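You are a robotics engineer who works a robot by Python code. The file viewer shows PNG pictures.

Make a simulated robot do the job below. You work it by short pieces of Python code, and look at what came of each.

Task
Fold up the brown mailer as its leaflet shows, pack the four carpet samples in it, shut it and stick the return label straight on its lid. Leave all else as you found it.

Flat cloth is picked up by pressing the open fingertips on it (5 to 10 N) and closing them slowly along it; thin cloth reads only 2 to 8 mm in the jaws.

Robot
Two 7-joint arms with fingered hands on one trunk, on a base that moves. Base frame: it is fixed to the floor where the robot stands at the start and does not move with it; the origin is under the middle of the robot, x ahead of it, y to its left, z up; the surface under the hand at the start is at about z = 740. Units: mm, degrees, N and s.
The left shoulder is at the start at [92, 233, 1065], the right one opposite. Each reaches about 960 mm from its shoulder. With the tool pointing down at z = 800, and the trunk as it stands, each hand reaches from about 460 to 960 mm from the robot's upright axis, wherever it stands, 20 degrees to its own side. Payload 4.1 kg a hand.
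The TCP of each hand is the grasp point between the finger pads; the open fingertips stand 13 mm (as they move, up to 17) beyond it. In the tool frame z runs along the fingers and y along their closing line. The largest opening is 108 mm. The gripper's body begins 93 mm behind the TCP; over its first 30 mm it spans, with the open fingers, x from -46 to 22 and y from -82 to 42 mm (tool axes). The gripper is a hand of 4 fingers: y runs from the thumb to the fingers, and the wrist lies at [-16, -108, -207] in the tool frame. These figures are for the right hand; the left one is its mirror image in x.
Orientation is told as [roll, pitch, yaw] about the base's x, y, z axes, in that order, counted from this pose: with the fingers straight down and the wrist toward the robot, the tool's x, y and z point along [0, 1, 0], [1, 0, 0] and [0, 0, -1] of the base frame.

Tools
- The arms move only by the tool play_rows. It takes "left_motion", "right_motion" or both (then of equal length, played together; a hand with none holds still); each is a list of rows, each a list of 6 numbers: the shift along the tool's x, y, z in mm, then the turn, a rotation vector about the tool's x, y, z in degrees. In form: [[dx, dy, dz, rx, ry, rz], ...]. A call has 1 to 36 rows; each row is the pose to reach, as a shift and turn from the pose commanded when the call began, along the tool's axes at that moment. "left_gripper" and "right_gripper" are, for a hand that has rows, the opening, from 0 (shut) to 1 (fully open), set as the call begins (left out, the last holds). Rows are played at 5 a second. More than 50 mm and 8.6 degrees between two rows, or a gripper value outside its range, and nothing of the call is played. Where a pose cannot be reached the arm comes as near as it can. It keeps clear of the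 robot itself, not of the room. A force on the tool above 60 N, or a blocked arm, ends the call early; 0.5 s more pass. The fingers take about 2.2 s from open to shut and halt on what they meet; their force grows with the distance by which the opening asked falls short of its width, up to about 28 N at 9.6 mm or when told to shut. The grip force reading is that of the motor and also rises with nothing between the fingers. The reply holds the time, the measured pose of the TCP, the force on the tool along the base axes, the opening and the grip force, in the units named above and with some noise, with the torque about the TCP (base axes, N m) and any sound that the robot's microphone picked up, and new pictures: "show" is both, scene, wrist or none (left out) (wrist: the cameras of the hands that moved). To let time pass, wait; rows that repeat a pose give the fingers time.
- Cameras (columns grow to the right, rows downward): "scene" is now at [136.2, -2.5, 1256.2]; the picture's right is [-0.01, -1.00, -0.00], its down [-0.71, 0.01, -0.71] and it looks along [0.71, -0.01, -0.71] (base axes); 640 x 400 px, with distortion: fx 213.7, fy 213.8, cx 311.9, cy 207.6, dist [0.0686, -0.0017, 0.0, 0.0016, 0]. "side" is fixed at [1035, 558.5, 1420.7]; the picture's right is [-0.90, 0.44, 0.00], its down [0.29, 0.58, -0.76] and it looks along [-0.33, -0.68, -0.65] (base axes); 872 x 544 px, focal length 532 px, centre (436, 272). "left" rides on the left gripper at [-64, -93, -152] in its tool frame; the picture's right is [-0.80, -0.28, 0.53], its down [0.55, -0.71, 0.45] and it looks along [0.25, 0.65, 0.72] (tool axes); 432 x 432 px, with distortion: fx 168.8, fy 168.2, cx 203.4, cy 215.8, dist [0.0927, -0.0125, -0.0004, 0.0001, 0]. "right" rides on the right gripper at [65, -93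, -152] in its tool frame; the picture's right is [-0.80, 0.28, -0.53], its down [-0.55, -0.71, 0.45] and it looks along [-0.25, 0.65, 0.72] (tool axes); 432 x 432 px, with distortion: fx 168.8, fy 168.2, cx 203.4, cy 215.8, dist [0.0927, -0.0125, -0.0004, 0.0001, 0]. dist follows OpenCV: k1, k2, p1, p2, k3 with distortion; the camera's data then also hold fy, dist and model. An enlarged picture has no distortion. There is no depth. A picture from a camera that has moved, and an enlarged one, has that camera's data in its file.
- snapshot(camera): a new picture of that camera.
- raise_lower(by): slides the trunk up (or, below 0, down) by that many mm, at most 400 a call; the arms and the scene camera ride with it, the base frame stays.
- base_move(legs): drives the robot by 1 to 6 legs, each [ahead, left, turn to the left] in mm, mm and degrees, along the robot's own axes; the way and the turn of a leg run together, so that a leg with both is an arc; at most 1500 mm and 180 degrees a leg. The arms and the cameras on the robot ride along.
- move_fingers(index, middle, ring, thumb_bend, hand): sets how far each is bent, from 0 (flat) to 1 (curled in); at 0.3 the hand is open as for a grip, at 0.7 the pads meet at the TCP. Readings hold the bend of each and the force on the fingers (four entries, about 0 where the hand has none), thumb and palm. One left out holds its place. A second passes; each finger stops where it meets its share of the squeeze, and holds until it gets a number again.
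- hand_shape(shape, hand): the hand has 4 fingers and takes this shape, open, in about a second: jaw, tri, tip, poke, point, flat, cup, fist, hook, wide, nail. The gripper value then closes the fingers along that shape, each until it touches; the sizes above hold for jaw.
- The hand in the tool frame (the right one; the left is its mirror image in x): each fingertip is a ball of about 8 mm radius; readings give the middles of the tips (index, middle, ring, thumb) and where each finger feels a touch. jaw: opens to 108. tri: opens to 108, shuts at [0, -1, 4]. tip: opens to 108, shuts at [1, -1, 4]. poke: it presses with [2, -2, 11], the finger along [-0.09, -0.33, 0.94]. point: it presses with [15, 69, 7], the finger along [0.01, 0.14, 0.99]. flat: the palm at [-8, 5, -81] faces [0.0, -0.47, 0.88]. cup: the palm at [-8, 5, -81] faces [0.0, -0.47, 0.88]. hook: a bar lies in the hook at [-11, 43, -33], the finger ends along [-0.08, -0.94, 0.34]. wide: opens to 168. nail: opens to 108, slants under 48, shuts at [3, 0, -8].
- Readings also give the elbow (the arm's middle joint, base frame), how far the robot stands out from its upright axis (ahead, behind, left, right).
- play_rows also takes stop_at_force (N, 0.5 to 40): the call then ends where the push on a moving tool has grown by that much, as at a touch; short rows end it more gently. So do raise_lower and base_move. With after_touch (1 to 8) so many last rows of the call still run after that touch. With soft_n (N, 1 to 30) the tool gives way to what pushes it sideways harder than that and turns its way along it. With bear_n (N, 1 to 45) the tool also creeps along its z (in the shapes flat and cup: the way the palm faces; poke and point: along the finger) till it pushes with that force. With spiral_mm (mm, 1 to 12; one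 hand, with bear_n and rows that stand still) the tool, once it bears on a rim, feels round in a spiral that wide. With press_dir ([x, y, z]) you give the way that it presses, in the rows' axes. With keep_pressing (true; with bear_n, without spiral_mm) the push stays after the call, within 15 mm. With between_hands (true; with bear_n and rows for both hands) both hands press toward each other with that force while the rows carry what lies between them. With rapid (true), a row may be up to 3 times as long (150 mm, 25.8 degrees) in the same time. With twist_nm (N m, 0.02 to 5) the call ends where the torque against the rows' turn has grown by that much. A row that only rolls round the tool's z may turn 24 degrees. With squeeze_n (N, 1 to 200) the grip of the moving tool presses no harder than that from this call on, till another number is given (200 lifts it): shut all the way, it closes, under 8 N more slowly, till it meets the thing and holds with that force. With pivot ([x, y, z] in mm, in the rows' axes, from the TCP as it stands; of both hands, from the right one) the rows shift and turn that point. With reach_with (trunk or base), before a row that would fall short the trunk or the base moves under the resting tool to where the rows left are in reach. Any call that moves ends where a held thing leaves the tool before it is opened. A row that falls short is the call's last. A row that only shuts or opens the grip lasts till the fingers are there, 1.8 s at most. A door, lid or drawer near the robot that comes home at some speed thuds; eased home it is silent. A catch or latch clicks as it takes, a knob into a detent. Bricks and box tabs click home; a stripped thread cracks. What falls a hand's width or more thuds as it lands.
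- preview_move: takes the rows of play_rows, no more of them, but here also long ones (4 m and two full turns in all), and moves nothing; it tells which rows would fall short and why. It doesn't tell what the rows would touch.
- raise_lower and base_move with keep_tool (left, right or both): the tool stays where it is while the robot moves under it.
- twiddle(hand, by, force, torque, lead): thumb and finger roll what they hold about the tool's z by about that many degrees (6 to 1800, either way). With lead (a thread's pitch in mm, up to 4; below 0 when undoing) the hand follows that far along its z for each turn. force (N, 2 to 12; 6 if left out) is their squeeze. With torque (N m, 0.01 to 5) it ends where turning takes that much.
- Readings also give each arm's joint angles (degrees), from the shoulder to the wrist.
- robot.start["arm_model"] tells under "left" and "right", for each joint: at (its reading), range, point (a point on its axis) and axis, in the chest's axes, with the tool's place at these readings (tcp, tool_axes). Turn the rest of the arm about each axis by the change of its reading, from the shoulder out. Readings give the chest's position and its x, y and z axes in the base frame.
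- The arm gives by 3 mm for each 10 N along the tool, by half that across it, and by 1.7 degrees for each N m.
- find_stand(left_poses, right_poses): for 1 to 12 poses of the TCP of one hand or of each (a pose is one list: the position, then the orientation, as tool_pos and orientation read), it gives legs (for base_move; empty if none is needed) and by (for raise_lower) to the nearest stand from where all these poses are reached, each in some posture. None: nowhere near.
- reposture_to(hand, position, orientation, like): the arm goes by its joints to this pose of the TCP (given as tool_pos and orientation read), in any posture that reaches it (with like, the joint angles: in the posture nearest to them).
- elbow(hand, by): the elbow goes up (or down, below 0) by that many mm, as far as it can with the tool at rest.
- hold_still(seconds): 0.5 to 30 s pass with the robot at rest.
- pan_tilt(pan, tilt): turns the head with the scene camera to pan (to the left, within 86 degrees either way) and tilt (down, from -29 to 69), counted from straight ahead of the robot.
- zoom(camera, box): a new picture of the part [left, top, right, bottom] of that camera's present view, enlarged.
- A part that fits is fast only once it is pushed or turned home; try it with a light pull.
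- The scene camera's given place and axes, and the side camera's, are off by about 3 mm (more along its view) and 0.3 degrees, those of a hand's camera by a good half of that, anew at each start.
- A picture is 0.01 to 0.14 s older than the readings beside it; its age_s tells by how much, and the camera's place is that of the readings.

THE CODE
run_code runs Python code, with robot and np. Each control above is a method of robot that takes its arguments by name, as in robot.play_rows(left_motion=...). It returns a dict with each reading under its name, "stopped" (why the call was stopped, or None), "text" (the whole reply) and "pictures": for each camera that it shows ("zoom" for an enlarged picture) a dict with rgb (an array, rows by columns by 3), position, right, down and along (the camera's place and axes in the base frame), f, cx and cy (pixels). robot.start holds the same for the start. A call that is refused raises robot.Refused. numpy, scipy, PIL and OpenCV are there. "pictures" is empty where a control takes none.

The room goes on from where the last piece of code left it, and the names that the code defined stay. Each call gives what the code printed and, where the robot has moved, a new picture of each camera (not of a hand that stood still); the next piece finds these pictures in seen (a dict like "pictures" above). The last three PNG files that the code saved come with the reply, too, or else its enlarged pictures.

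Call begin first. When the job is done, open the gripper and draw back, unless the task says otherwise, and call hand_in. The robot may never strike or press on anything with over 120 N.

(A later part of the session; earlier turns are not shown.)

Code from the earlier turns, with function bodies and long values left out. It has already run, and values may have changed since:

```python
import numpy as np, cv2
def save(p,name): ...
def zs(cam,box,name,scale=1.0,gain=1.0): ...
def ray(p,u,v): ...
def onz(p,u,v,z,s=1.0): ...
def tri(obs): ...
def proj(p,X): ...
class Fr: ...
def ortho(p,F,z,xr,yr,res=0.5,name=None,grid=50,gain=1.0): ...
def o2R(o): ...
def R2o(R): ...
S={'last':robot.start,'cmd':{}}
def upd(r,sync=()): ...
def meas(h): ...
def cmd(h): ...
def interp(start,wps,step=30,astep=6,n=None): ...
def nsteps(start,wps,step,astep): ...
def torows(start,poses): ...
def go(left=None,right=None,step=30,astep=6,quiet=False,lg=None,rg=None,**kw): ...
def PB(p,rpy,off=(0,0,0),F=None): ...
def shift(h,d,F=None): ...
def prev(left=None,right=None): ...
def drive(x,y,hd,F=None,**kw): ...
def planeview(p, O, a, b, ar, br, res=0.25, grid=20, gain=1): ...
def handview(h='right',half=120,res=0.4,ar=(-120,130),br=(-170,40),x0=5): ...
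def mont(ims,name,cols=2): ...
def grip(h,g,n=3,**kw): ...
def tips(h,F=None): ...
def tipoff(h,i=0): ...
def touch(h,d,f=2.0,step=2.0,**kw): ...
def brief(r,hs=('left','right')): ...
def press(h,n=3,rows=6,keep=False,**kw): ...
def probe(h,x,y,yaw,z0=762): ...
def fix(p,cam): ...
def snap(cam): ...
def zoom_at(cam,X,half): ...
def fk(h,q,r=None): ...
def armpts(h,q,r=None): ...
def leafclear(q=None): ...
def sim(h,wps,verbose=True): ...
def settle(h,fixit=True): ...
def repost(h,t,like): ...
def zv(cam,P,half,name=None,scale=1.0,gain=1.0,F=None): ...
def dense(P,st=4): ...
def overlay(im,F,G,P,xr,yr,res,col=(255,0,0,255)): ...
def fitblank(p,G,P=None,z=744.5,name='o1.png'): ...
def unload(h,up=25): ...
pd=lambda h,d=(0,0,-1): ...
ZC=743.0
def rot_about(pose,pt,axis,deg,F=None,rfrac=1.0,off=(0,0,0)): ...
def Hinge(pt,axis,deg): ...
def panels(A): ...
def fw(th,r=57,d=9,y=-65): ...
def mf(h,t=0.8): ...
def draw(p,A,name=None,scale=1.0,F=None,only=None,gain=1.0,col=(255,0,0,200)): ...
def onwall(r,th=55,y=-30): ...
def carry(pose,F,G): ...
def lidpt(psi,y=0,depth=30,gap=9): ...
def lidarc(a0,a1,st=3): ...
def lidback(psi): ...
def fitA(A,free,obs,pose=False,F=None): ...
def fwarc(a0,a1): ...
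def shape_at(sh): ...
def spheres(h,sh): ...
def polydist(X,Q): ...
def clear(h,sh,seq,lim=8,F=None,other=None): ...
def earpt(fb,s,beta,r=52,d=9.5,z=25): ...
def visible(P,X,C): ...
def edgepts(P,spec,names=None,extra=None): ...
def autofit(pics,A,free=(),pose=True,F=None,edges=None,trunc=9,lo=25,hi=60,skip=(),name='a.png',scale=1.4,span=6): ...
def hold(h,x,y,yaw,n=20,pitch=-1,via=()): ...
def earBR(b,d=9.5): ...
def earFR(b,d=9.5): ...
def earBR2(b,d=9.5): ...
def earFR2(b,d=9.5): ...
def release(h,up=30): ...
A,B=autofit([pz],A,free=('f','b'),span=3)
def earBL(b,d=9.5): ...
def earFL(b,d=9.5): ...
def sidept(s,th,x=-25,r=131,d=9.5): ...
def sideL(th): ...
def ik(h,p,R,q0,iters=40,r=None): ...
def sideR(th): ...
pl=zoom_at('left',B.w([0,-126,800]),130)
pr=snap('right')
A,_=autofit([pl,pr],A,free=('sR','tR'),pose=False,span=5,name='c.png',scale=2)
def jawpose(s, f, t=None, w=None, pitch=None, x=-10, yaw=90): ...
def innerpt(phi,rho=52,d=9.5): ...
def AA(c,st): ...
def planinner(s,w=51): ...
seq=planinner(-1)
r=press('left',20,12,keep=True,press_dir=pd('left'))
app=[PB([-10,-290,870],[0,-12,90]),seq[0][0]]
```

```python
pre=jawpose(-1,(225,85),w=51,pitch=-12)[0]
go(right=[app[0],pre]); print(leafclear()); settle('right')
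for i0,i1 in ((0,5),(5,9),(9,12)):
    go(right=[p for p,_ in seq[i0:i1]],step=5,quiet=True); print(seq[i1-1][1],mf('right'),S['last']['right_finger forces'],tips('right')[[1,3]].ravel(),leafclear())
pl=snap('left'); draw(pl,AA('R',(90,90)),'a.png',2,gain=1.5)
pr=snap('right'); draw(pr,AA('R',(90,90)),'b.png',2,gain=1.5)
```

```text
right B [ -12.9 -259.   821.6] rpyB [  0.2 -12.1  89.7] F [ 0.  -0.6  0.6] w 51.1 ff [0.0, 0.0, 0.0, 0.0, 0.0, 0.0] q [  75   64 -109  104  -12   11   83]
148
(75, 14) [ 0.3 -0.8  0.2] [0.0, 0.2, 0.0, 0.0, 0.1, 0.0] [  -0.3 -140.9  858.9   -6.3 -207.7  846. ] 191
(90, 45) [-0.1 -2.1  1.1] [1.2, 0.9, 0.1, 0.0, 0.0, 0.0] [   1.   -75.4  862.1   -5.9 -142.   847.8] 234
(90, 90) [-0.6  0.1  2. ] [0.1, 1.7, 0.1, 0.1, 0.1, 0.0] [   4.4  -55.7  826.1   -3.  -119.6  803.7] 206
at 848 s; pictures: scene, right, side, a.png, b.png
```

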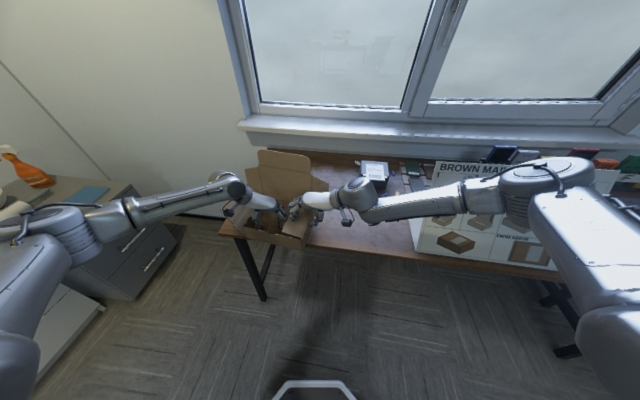

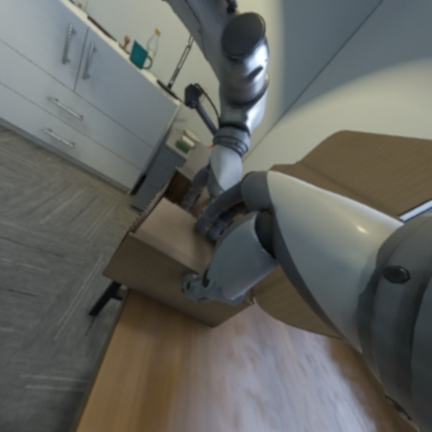

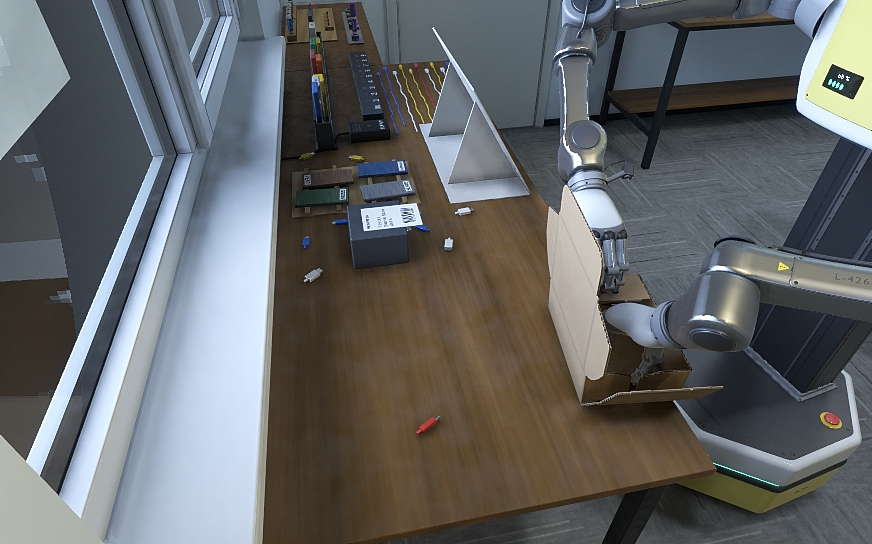

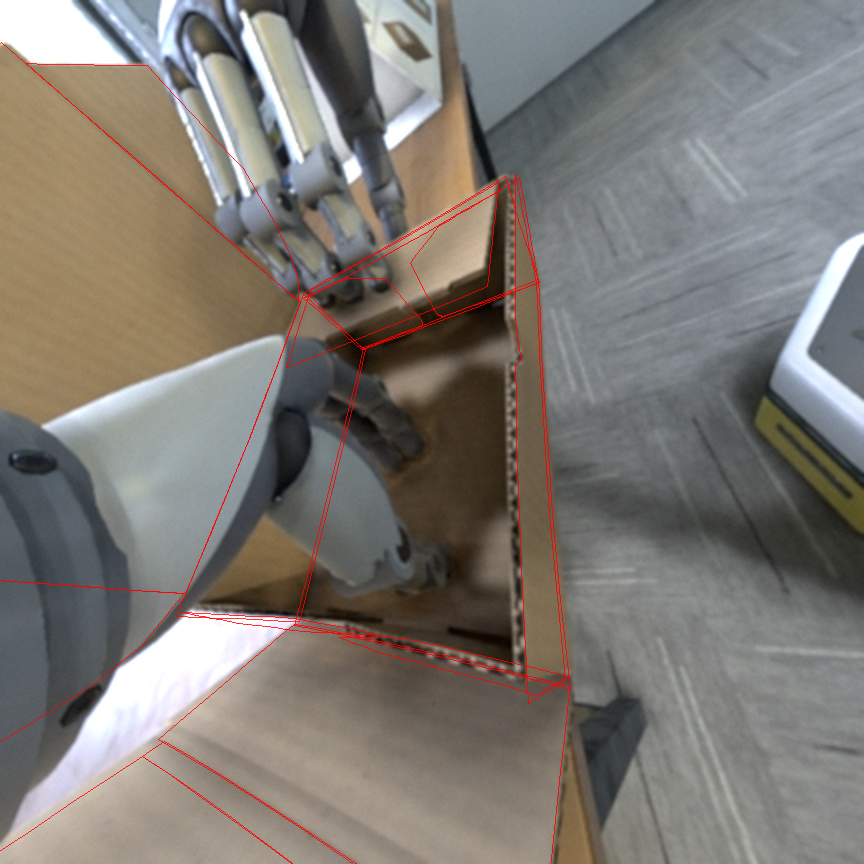

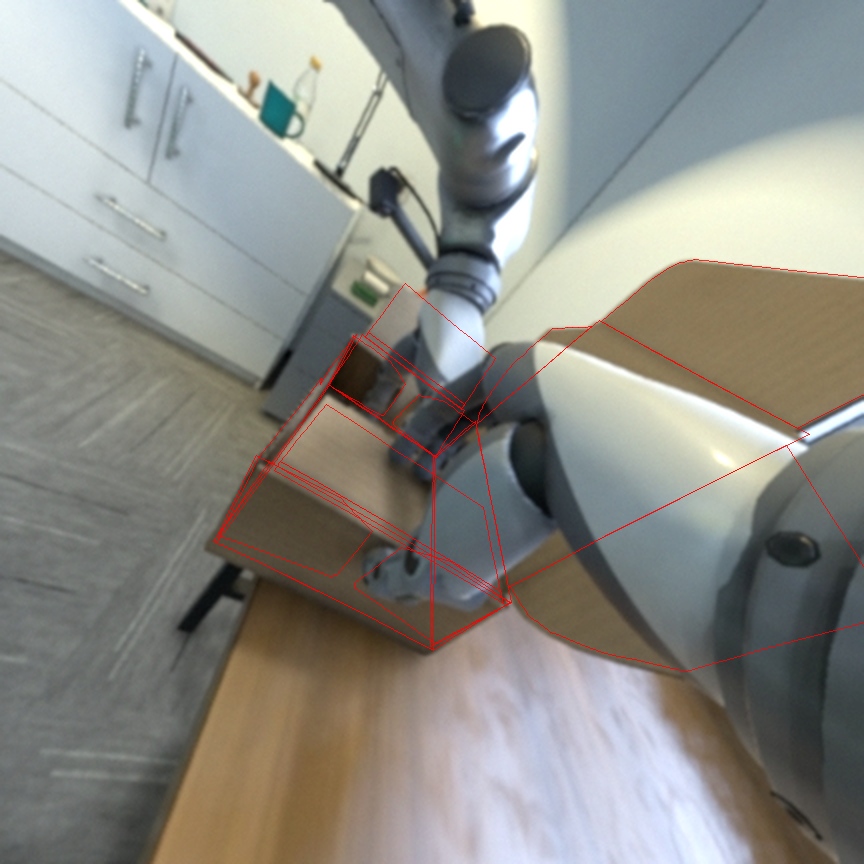

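```python
import inspect
print(A)
for i,(p,a) in enumerate(seq): print(i,np.round(B.l(p[0]),1) if not isinstance(p,dict) else p)
```

```text
{'f': np.float64(84.64091674707664), 'b': np.float64(86.31757893747182), 'eBR': 94, 'eFR': 93, 'eBL': np.float64(90.22418189531001), 'eFL': np.float64(90.61509297846113), 'sL': np.float64(53.49632209448686), 'tL': np.float64(10.206459155286096), 'iL': 3, 'sR': np.float64(49.60096396003727), 'tR': np.float64(16.928237568826184), 'iR': 3}
0 [ -10.  -231.2  818.9]
1 [ -10.  -219.4  830.6]
2 [ -10.  -206.   840.5]
3 [ -10.  -191.4  848.5]
4 [ -10.  -175.9  854.4]
5 [ -10.  -151.1  857.1]
6 [ -10.  -137.5  860. ]
7 [ -10.  -123.3  859. ]
8 [ -10.  -109.5  854. ]
9 [-10.  -99.5 842. ]
10 [-10.  -92.8 828.7]
11 [-10.  -89.4 815. ]
12 [-10.  -88.7 807.6]
13 [-10.  -88.  799.8]
14 [-10.  -87.3 791.9]
15 [-10.  -86.8 784.1]
at 848 s; pictures: none, as the robot has not moved
```

```python
r=go(right=[p for p,_ in seq[12:14]],step=5)
print(tips('right'))
r=go(right=[p for p,_ in seq[14:]],step=5)
print(tips('right')); brief(r)
zv('left',[0,-80,780],110,'a.png'); zv('side',[0,-80,780],130,'b.png'); zv('right',[0,-80,780],110,'c.png')
```

```text
right B [ -7.  -85.8 803.1] rpyB [  0.  -12.5  90. ] F [-0.3 -0.   1.5] w 50.9 ff [0.1, 1.8, 0.0, 0.1, 0.1, 0.0] q [  80   40 -111   90   -5    5   88]
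[[ -15.8  -52.1  805.3]
 [   1.9  -52.8  806.7]
 [  20.   -52.   810.6]
 [  -3.7 -118.3  792.8]]
right B [ -7.2 -84.6 786.7] rpyB [-0.1 -5.3 90.1] F [-0.2  1.4  0.9] w 50.7 ff [0.4, 1.5, 0.1, 0.0, 0.0, 0.0] q [  87   35 -120   87   -2    6   92]
[[ -16.   -50.9  784.6]
 [   2.5  -50.2  784.9]
 [  19.8  -50.1  789.9]
 [  -3.8 -118.2  780.6]]
left B [ -7.3  41.7 755.7] rpyB [  0.2  -0.3 -61.6] F [-0.3 -2.3 19.7] w 54.3 ff [4.7, 7.2, 0.0, 0.1, 8.0, 0.0] q [ 55  49 -66  91  93 -48 -36]
right B [ -7.2 -84.6 786.7] rpyB [-0.1 -5.3 90.1] F [-0.2  1.4  0.9] w 50.7 ff [0.4, 1.5, 0.1, 0.0, 0.0, 0.0] q [  87   35 -120   87   -2    6   92]
at 850 s; pictures: scene, right, side, a.png, b.png, c.png
```

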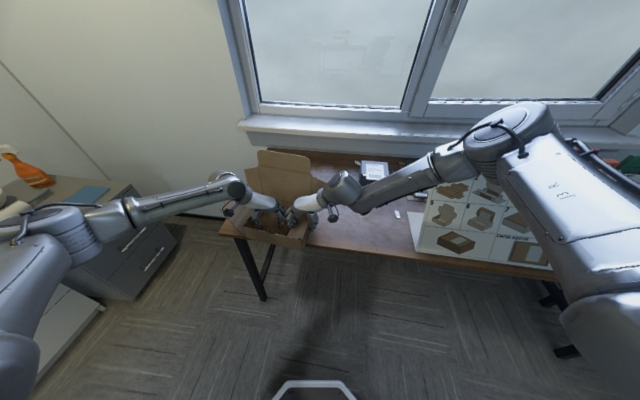

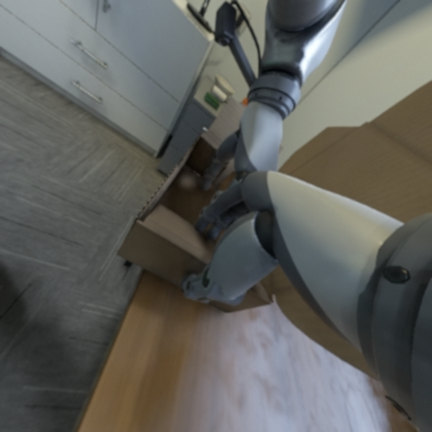

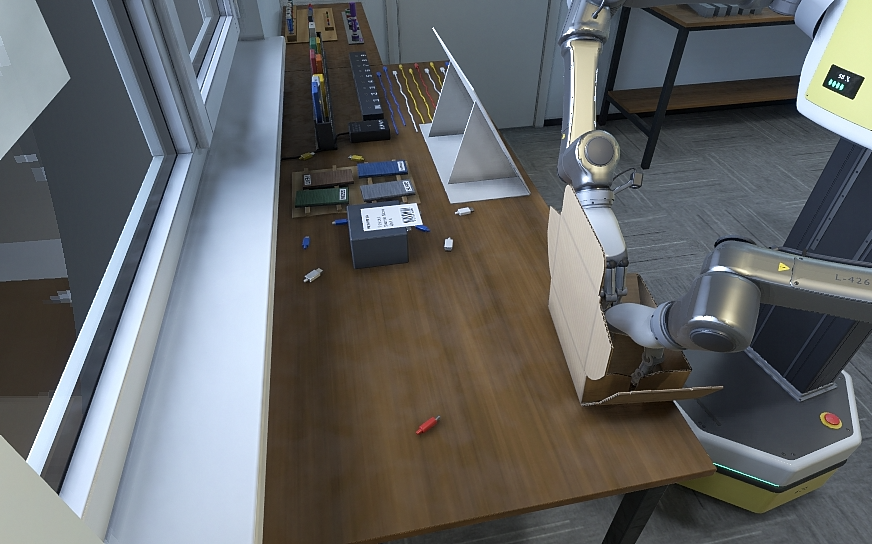

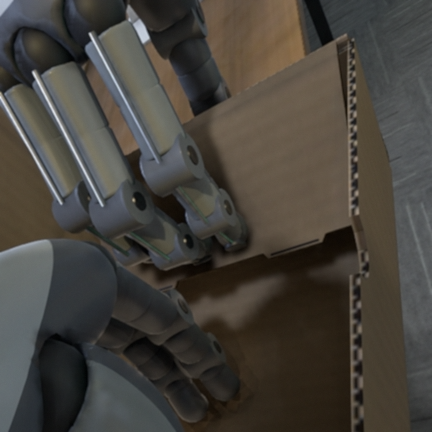

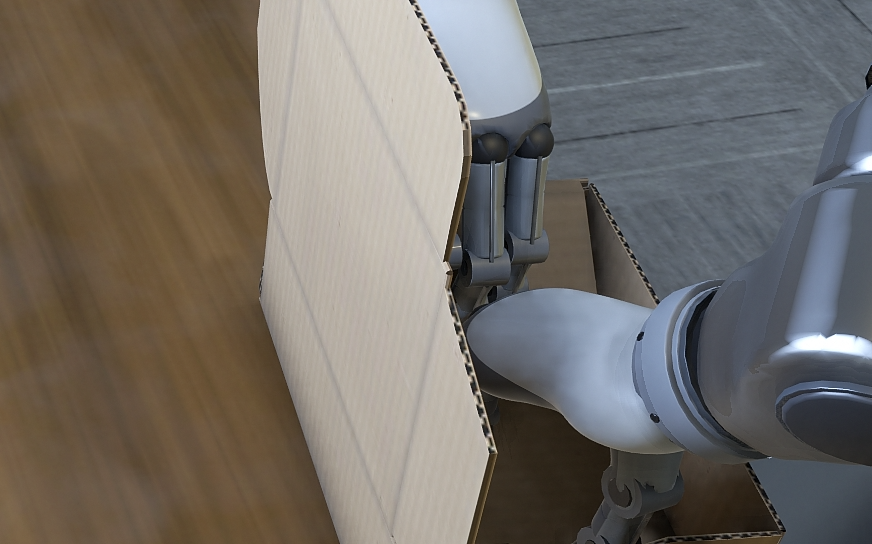

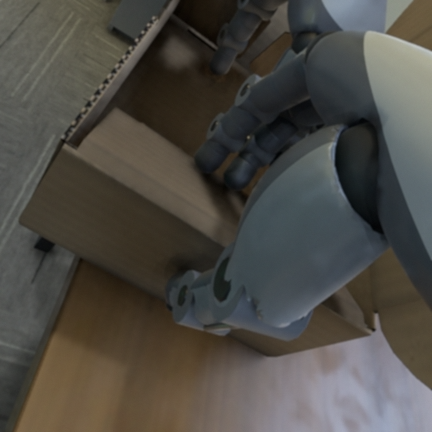

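```python
def innerstep(h,s,f,t,**kw):
    p,g=jawpose(s,f,t=t)
    k={'rg' if h=='right' else 'lg':float(g)}
    r=go(**{h:[p,p]},step=4,**k,**kw); print(np.round(tips(h)[[1,3]],1).tolist()); return r
for f,t in (((57,36),(120.5,34)),((64,28),(120.5,28)),((73,21),(120.5,22))):
    r=innerstep('right',-1,f,t)
zv('left',[0,-80,770],100,'a.png'); zv('right',[0,-80,780],110,'c.png')
```

```text
right B [ -6.6 -87.3 784.2] rpyB [-0.  -1.9 90.1] F [0.5 0.9 2.3] w 45.3 ff [1.3, 1.1, 0.2, 0.1, 2.0, 0.0] q [  91   33 -125   87    0    6   95]
[[2.9, -54.8, 781.0], [-4.7, -116.4, 780.4]]
right B [ -6.7 -90.1 778. ] rpyB [ 0.  -0.2 90.1] F [ 0.5 -1.1  2.1] w 37.8 ff [1.5, 0.6, 0.1, 0.0, 1.9, 0.1] q [  92   32 -126   86    0    7   95]
[[2.8, -62.9, 774.1], [-4.7, -115.3, 775.7]]
right B [ -6.6 -95.6 772.1] rpyB [ 0.1  1.1 90. ] F [ 0.2 -1.4  2.7] w 31.1 ff [1.8, 0.2, 0.1, 0.0, 3.5, 0.0] q [  92   31 -128   86    1    7   96]
[[3.4, -74.5, 769.0], [-5.5, -114.7, 770.7]]
at 854 s; pictures: scene, right, side, a.png, c.png
```

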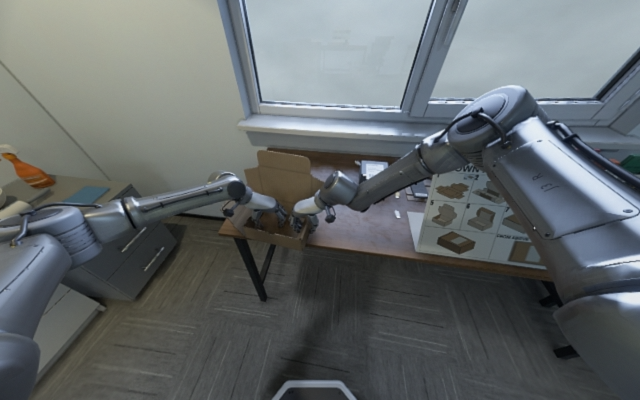

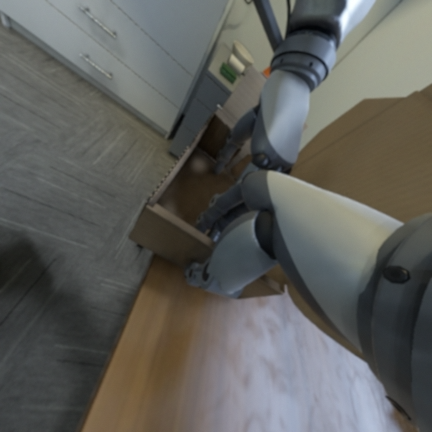

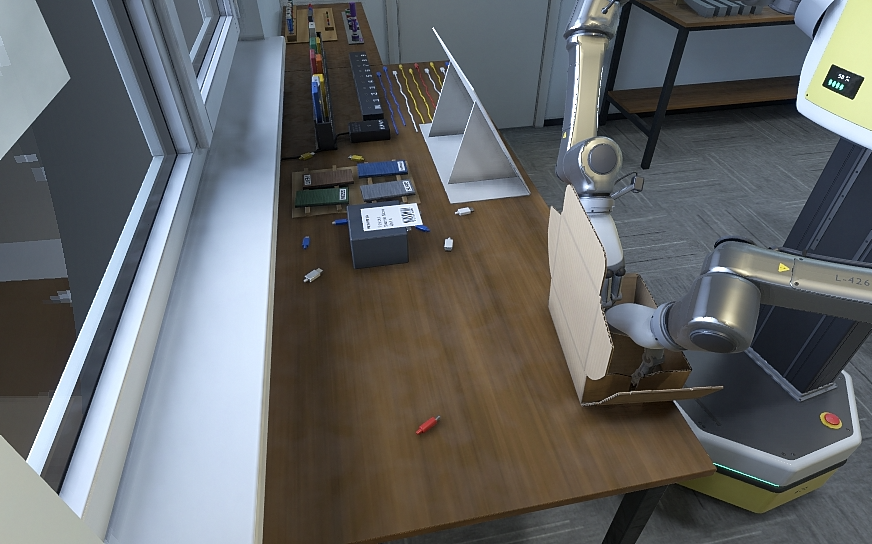

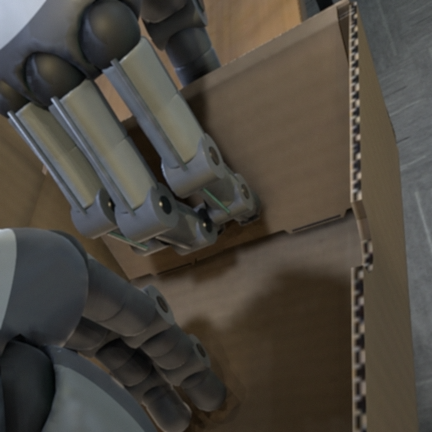

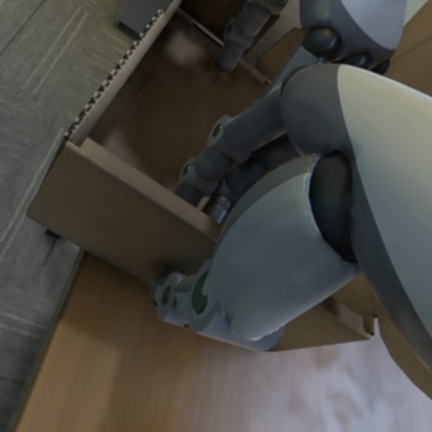

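```python
for f,t in (((81,18),(122,19)),((88,17),(122,17))):
    r=innerstep('right',-1,f,t)
zv('left',[0,-90,765],90,'a.png',gain=1.5); zv('right',[0,-80,780],110,'c.png',gain=1.3)
```

```text
!! off right 6.4 0.5
right B [ -6.9 -97.7 769.9] rpyB [ 0.2  1.  90.1] F [-0.1  3.2  6.2] w 26.5 ff [5.1, 2.1, 0.1, 0.0, 3.5, 0.0] q [  92   31 -128   86    0    7   95]
[[2.0, -76.7, 765.9], [-6.6, -115.8, 768.8]]
right B [  -9.4 -101.5  768.8] rpyB [-0.5 -0.2 89.8] F [ 6.3 12.5 11.3] w 26.2 ff [13.0, 6.1, 1.1, 0.1, 6.1, 0.0] q [  90   33 -126   88   -1    5   94]
[[0.6, -81.0, 765.5], [-9.1, -116.1, 768.1]]
at 856 s; pictures: scene, right, side, a.png, c.png
```

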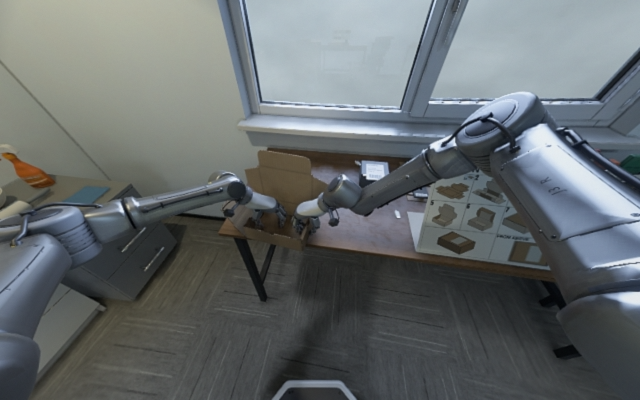

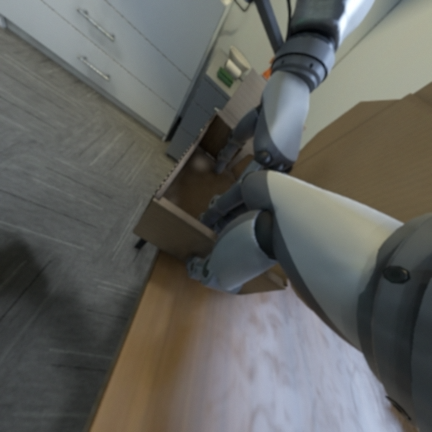

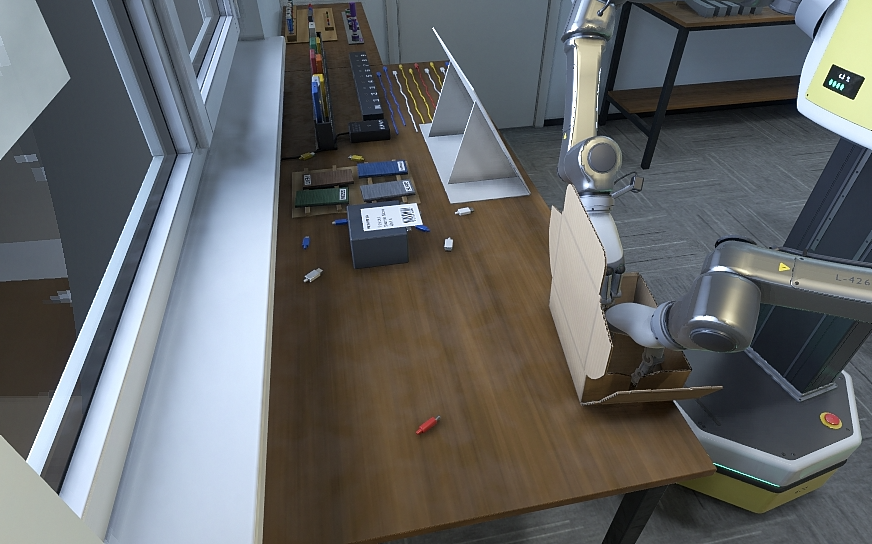

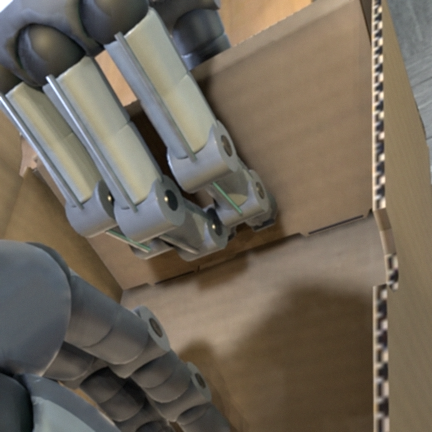

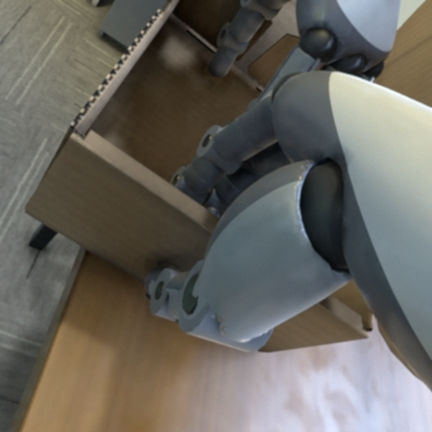

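```python
zv('left',[-40,-92,746],45,'a.png',gain=2.0,scale=1.6); zv('right',[-70,-103,805],35,'c.png',gain=1.6,scale=1.6); zv('left',[-65,-100,805],35,'b.png',gain=1.6,scale=1.6)
print(mf('right',0.6), mf('left',0.6))
```

```text
[ 6.2 12.1 10.5] [ 0.2 -3.5 20.3]
at 857 s; pictures: scene, side, a.png, c.png, b.png
```

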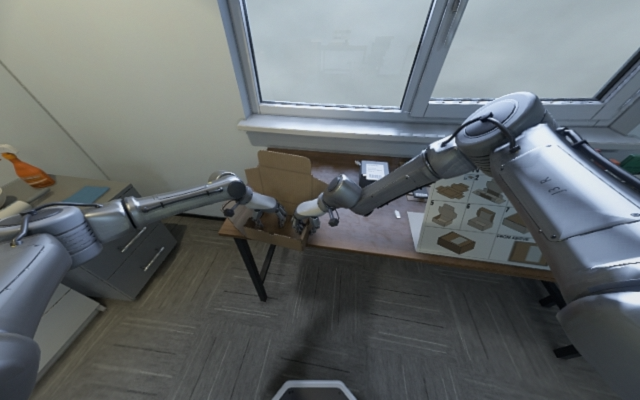

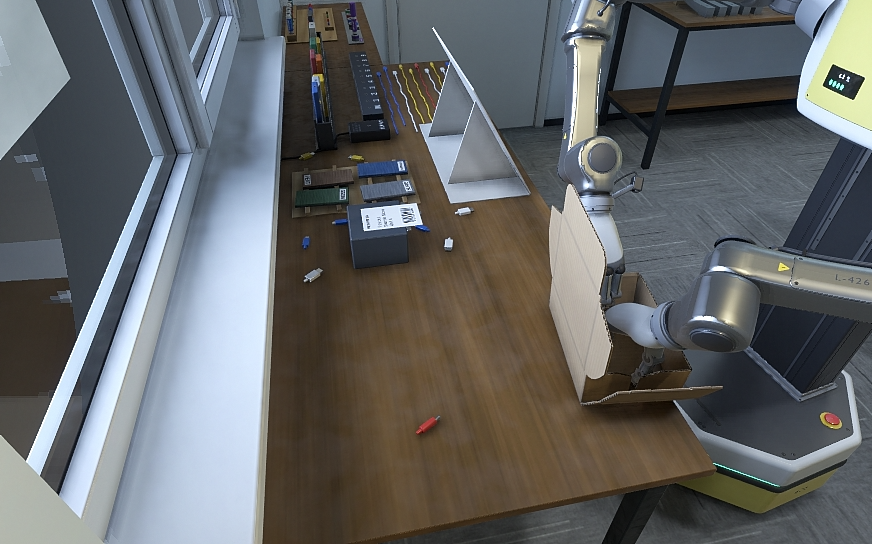

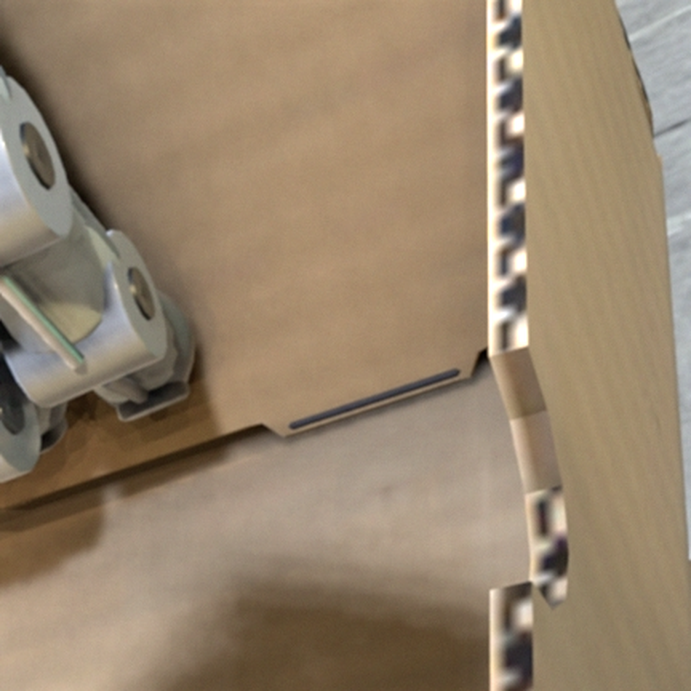

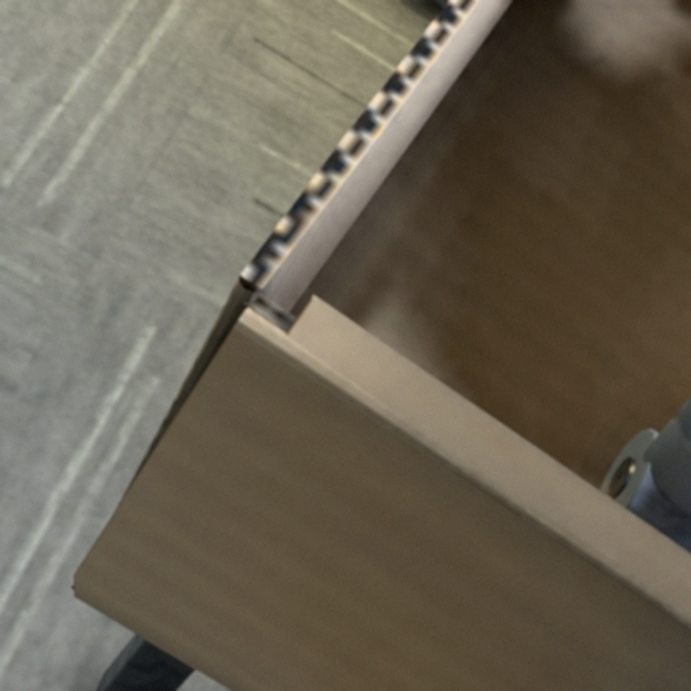

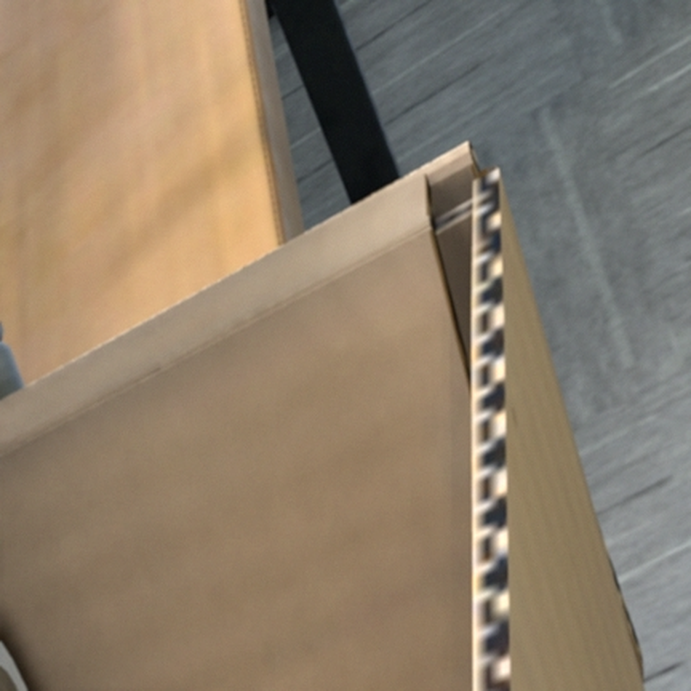

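```python
print(B.l(cmd('right')[0]), B.l(meas('right')[0]))
p,R=cmd('right')
r=go(right=[(p+B.R@np.array([2.5,0,4.0]),R)]*3,step=2); print(tips('right'))
zv('left',[-30,-92,756],60,'a.png',gain=2.0,scale=1.6)
```

```text
[ -10.  -104.9  764. ] [  -9.4 -101.4  768.7]
right B [  -9.2 -103.9  768.1] rpyB [-0.3  0.  89.9] F [ 0.8 12.1  3.4] w 25.2 ff [10.8, 5.2, 1.9, 0.0, 5.4, 0.0] q [  90   33 -126   88   -1    5   94]
[[ -18.   -82.6  764. ]
 [   0.8  -83.4  764.7]
 [  18.4  -83.1  768.1]
 [  -9.9 -118.9  765.7]]
at 859 s; pictures: scene, side, a.png
```

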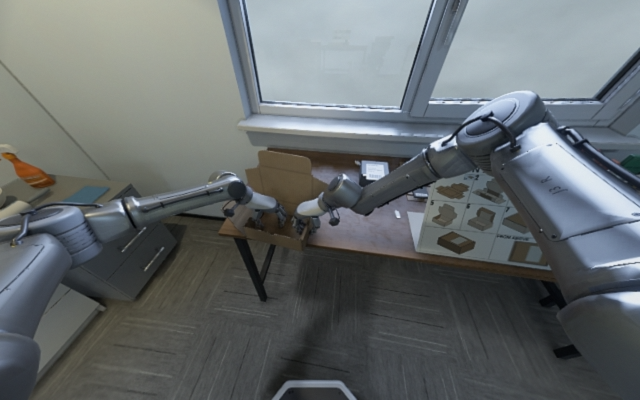

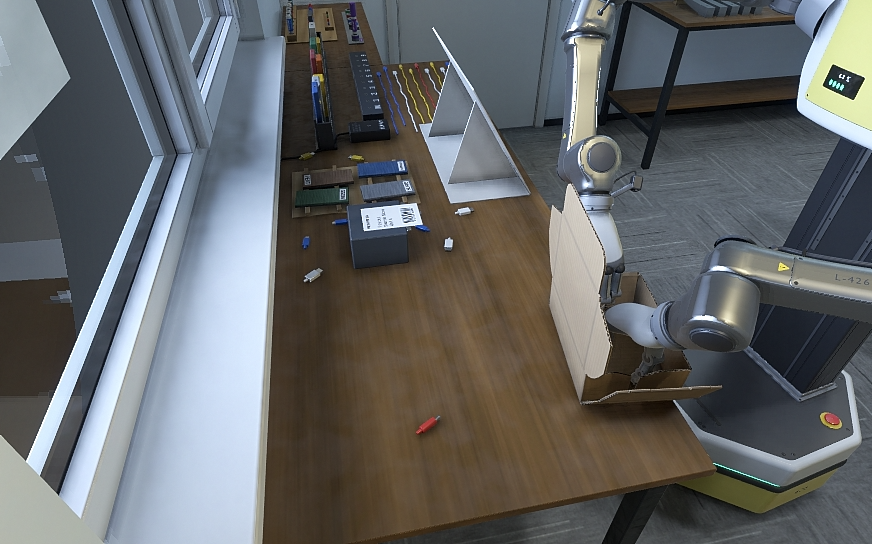

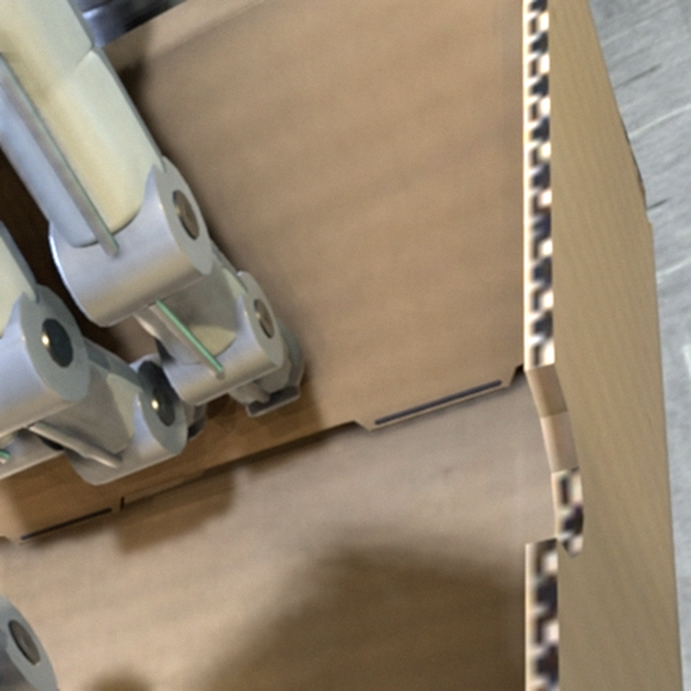

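```python
r=grip('right',0.10,5,squeeze_n=200); brief(r,['right']); print(tips('right'))
zv('left',[-30,-92,756],60,'a.png',gain=2.0,scale=1.6)
```

```text
right B [  -9.  -107.1  765.8] rpyB [-0.3  0.3 89.8] F [0.8 0.4 2.8] w 15.8 ff [9.8, 3.5, 0.2, 0.0, 12.9, 0.0] q [  90   33 -127   88   -1    5   94]
[[ -17.7  -94.8  762.9]
 [   1.1  -94.5  763.8]
 [  18.8  -94.4  768.1]
 [  -9.7 -115.5  766.4]]
at 860 s; pictures: scene, right, side, a.png
```

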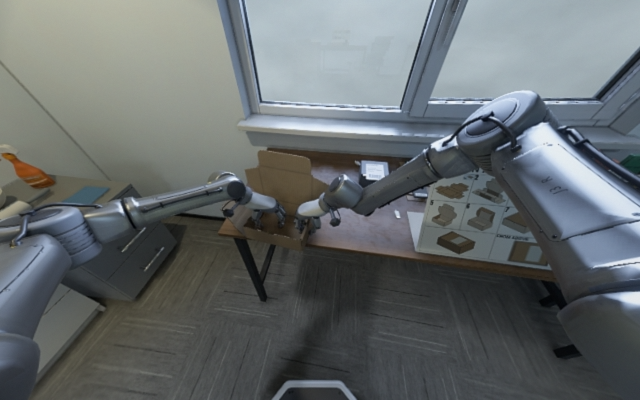

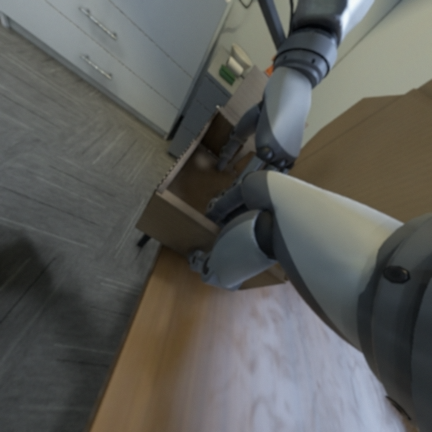

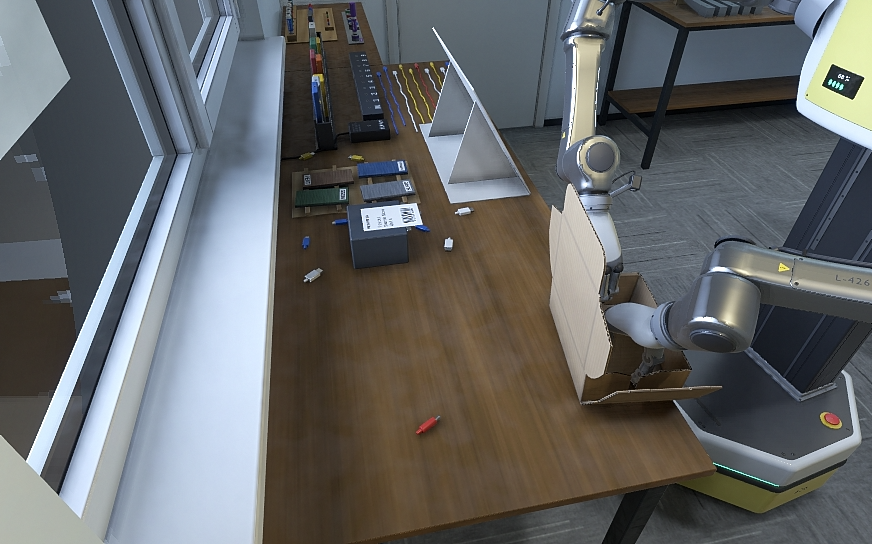

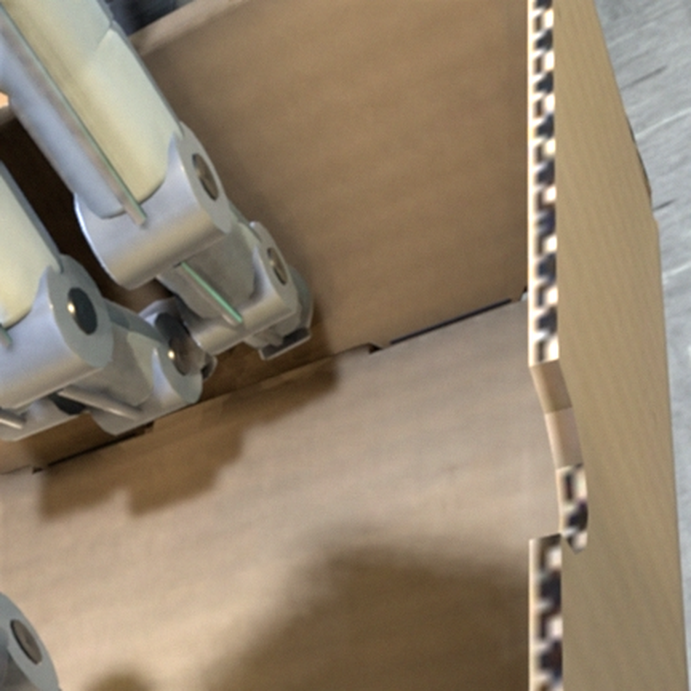

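```python
print(r['text'])
r=grip('right',0.0,5); brief(r,['right']); print(tips('right'))
print([k for k in r.keys()])
zv('left',[-40,-100,746],35,'a.png',gain=2.0,scale=1.6)
```

```text
time: 860.5
left_tool_pos: [525.5, 194.9, 755.5]
left_orientation: [0.3, -0.5, -84.0]
left_force: [-1.8, -2.1, 20.6]
left_mean force: [-1.37, -2.32, 20.0]
left_still pressing with: 20
left_wrist_torque: [-0.11, -0.02, -0.03]
left_width: 53.5
left_finger_force: 0.0
left_shape: jaw
left_bend: [0.51, 0.51, 0.5, 0.49]
left_finger forces: [3.6, 8.2, 0.1, 0.0, 8.3, 0.0]
left_fingertips: [[-8.1, 33.7, 3.7], [9.6, 33.8, 3.7], [26.6, 34.7, 0.4], [3.4, -35.1, 2.9]]
left_touch: [[-12.5, 36.1, 12.9], [11.1, 32.4, 13.2], -, [0.4, -40.2, 11.5]]
left_joint angles: [54.9, 49.2, -65.7, 91.1, 93.1, -48.0, -37.2]
left_elbow: [276.2, 525.0, 1051.7]
right_tool_pos: [469.0, 57.9, 765.8]
right_orientation: [-0.3, 0.3, 67.8]
right_force: [0.9, 0.1, 2.8]
right_mean force: [2.99, 4.39, 2.47]
right_wrist_torque: [0.02, 0.04, -0.03]
right_width: 15.8
right_finger_force: 19.5
right_shape: jaw
right_bend: [0.69, 0.68, 0.67, 0.65]
right_finger forces: [9.8, 3.5, 0.2, 0.0, 12.9, 0.0]
right_fingertips: [[8.8, 12.3, 2.8], [-10.0, 12.6, 2.0], [-27.8, 12.7, -2.2], [0.7, -8.4, -0.6]]
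right_touch: [[9.2, 6.8, 2.7], [-9.7, 7.2, 2.0], -, [0.2, -3.4, -0.5]]
right_joint angles: [90.3, 33.1, -126.7, 87.7, -0.7, 5.2, 94.4]
right_elbow: [291.0, -257.8, 1197.3]
right joints allow a turn about the tool's z of: [160.0, -120.0]
trunk travel left (down, up): [-675.0, 265.0]
robot x, y, heading: [-140.5, 103.8, -5.6]
stands out: [708.0, 289.0, 536.0, 394.0]
chest position: [-138.8, 100.5, 1166.9]
chest axes: [[0.9951, -0.0988, -0.0026], [0.0988, 0.9951, -0.0001], [0.0025, -0.0002, 1.0]]
head pan, tilt: [-0.1, 45.0]
stops so far: 3
right B [  -9.1 -106.7  766.3] rpyB [-0.3  0.3 89.9] F [-0.5  0.4  2.7] w 12.2 ff [11.7, 6.3, 1.6, 0.1, 18.9, 0.0] q [  90   33 -127   88   -1    5   94]
[[ -17.8  -95.7  763.5]
 [  -0.4  -95.3  763.6]
 [  19.1  -95.2  767.1]
 [ -10.6 -115.8  765.2]]
['stopped', 'text', 'time', 'left_tool_pos', 'left_orientation', 'left_force', 'left_mean force', 'left_still pressing with', 'left_wrist_torque', 'left_width', 'left_finger_force', 'left_shape', 'left_bend', 'left_finger forces', 'left_fingertips', 'left_touch', 'left_joint angles', 'left_elbow', 'right_tool_pos', 'right_orientation', 'right_force', 'right_mean force', 'right_wrist_torque', 'right_width', 'right_finger_force', 'right_shape', 'right_bend', 'right_finger forces', 'right_fingertips', 'right_touch', 'right_joint angles', 'right_elbow', "right joints allow a turn about the tool's z of", 'trunk travel left (down, up)', 'robot x, y, heading', 'stands out', 'chest position', 'chest axes', 'head pan, tilt', 'stops so far', 'pictures']
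at 862 s; pictures: scene, right, side, a.png
```

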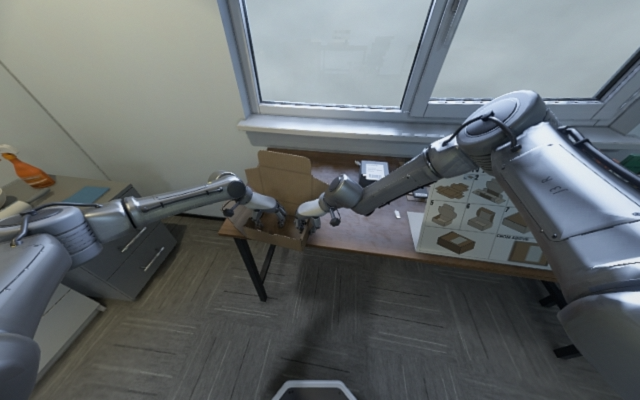

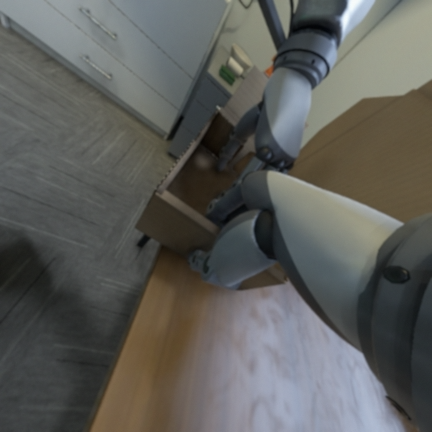

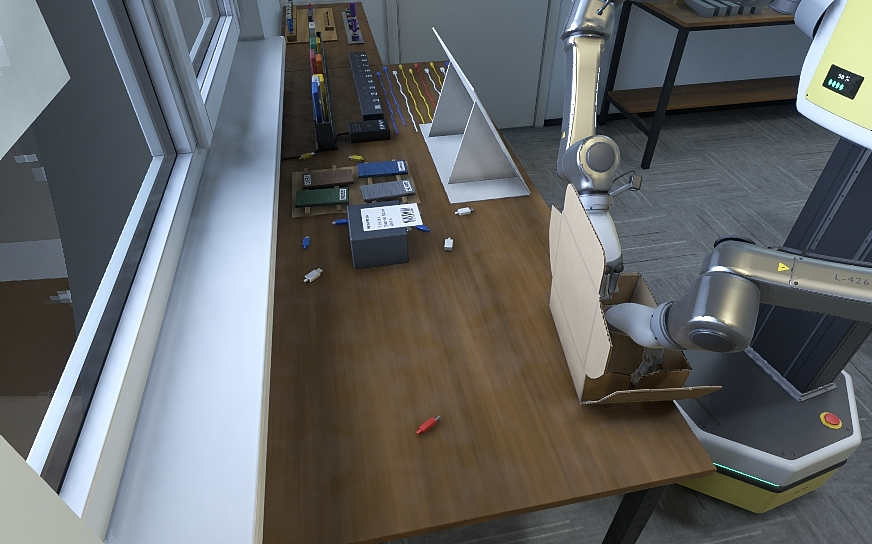

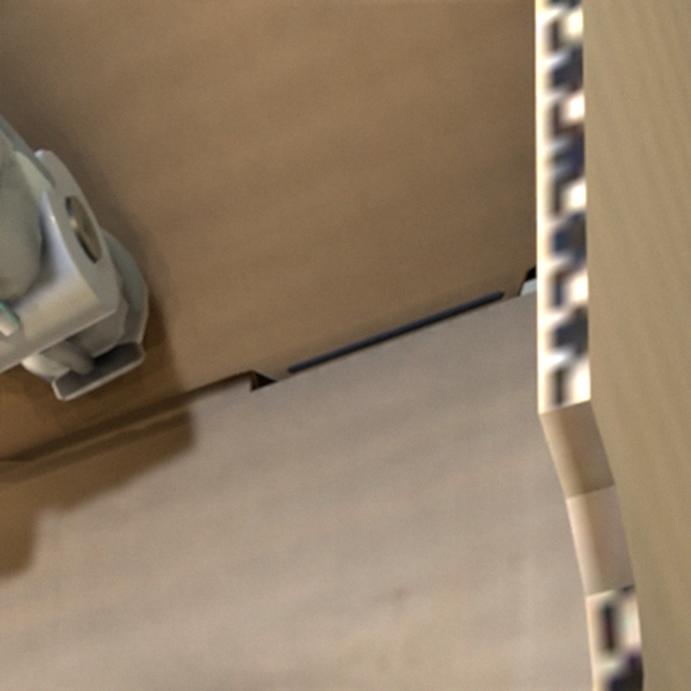

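```python
r=go(right=[shift('right',[0,0,-3])]*3,step=1.5)
zv('left',[-40,-100,746],35,'a.png',gain=2.0,scale=1.2)
r=go(right=[shift('right',[0,0,3])]*2,step=1.5)
r=grip('right',0.2,4); brief(r,['right']); print(tips('right'))
zv('left',[-40,-100,746],35,'b.png',gain=2.0,scale=1.2)
```

```text
right B [  -6.7 -107.4  767.2] rpyB [-0.3  0.2 89.8] F [0.6 0.4 8.9] w 10.6 ff [16.0, 6.0, 1.7, 0.0, 23.1, 0.1] q [  90   33 -127   87   -1    5   94]
  >> ['heard: click, click']
right B [  -6.4 -107.3  767.4] rpyB [-0.3  0.3 89.8] F [-0.4 -0.8  6.3] w 10.5 ff [14.9, 5.5, 1.8, 0.1, 23.5, 0.0] q [  90   33 -127   87    0    5   94]
right B [  -6.4 -107.2  767.6] rpyB [-0.3  0.3 90. ] F [ 0.6 -0.5 -0.2] w 21.7 ff [0.1, 0.0, 0.1, 0.1, 0.0, 0.1] q [  90   33 -127   88    0    5   94]
  >> ['heard: click, click, click, click, click, click']
[[ -14.6  -89.   762.9]
 [   2.8  -89.   764. ]
 [  21.9  -88.   767.9]
 [  -5.1 -125.7  764.6]]
at 867 s; pictures: scene, right, side, a.png, b.png
```

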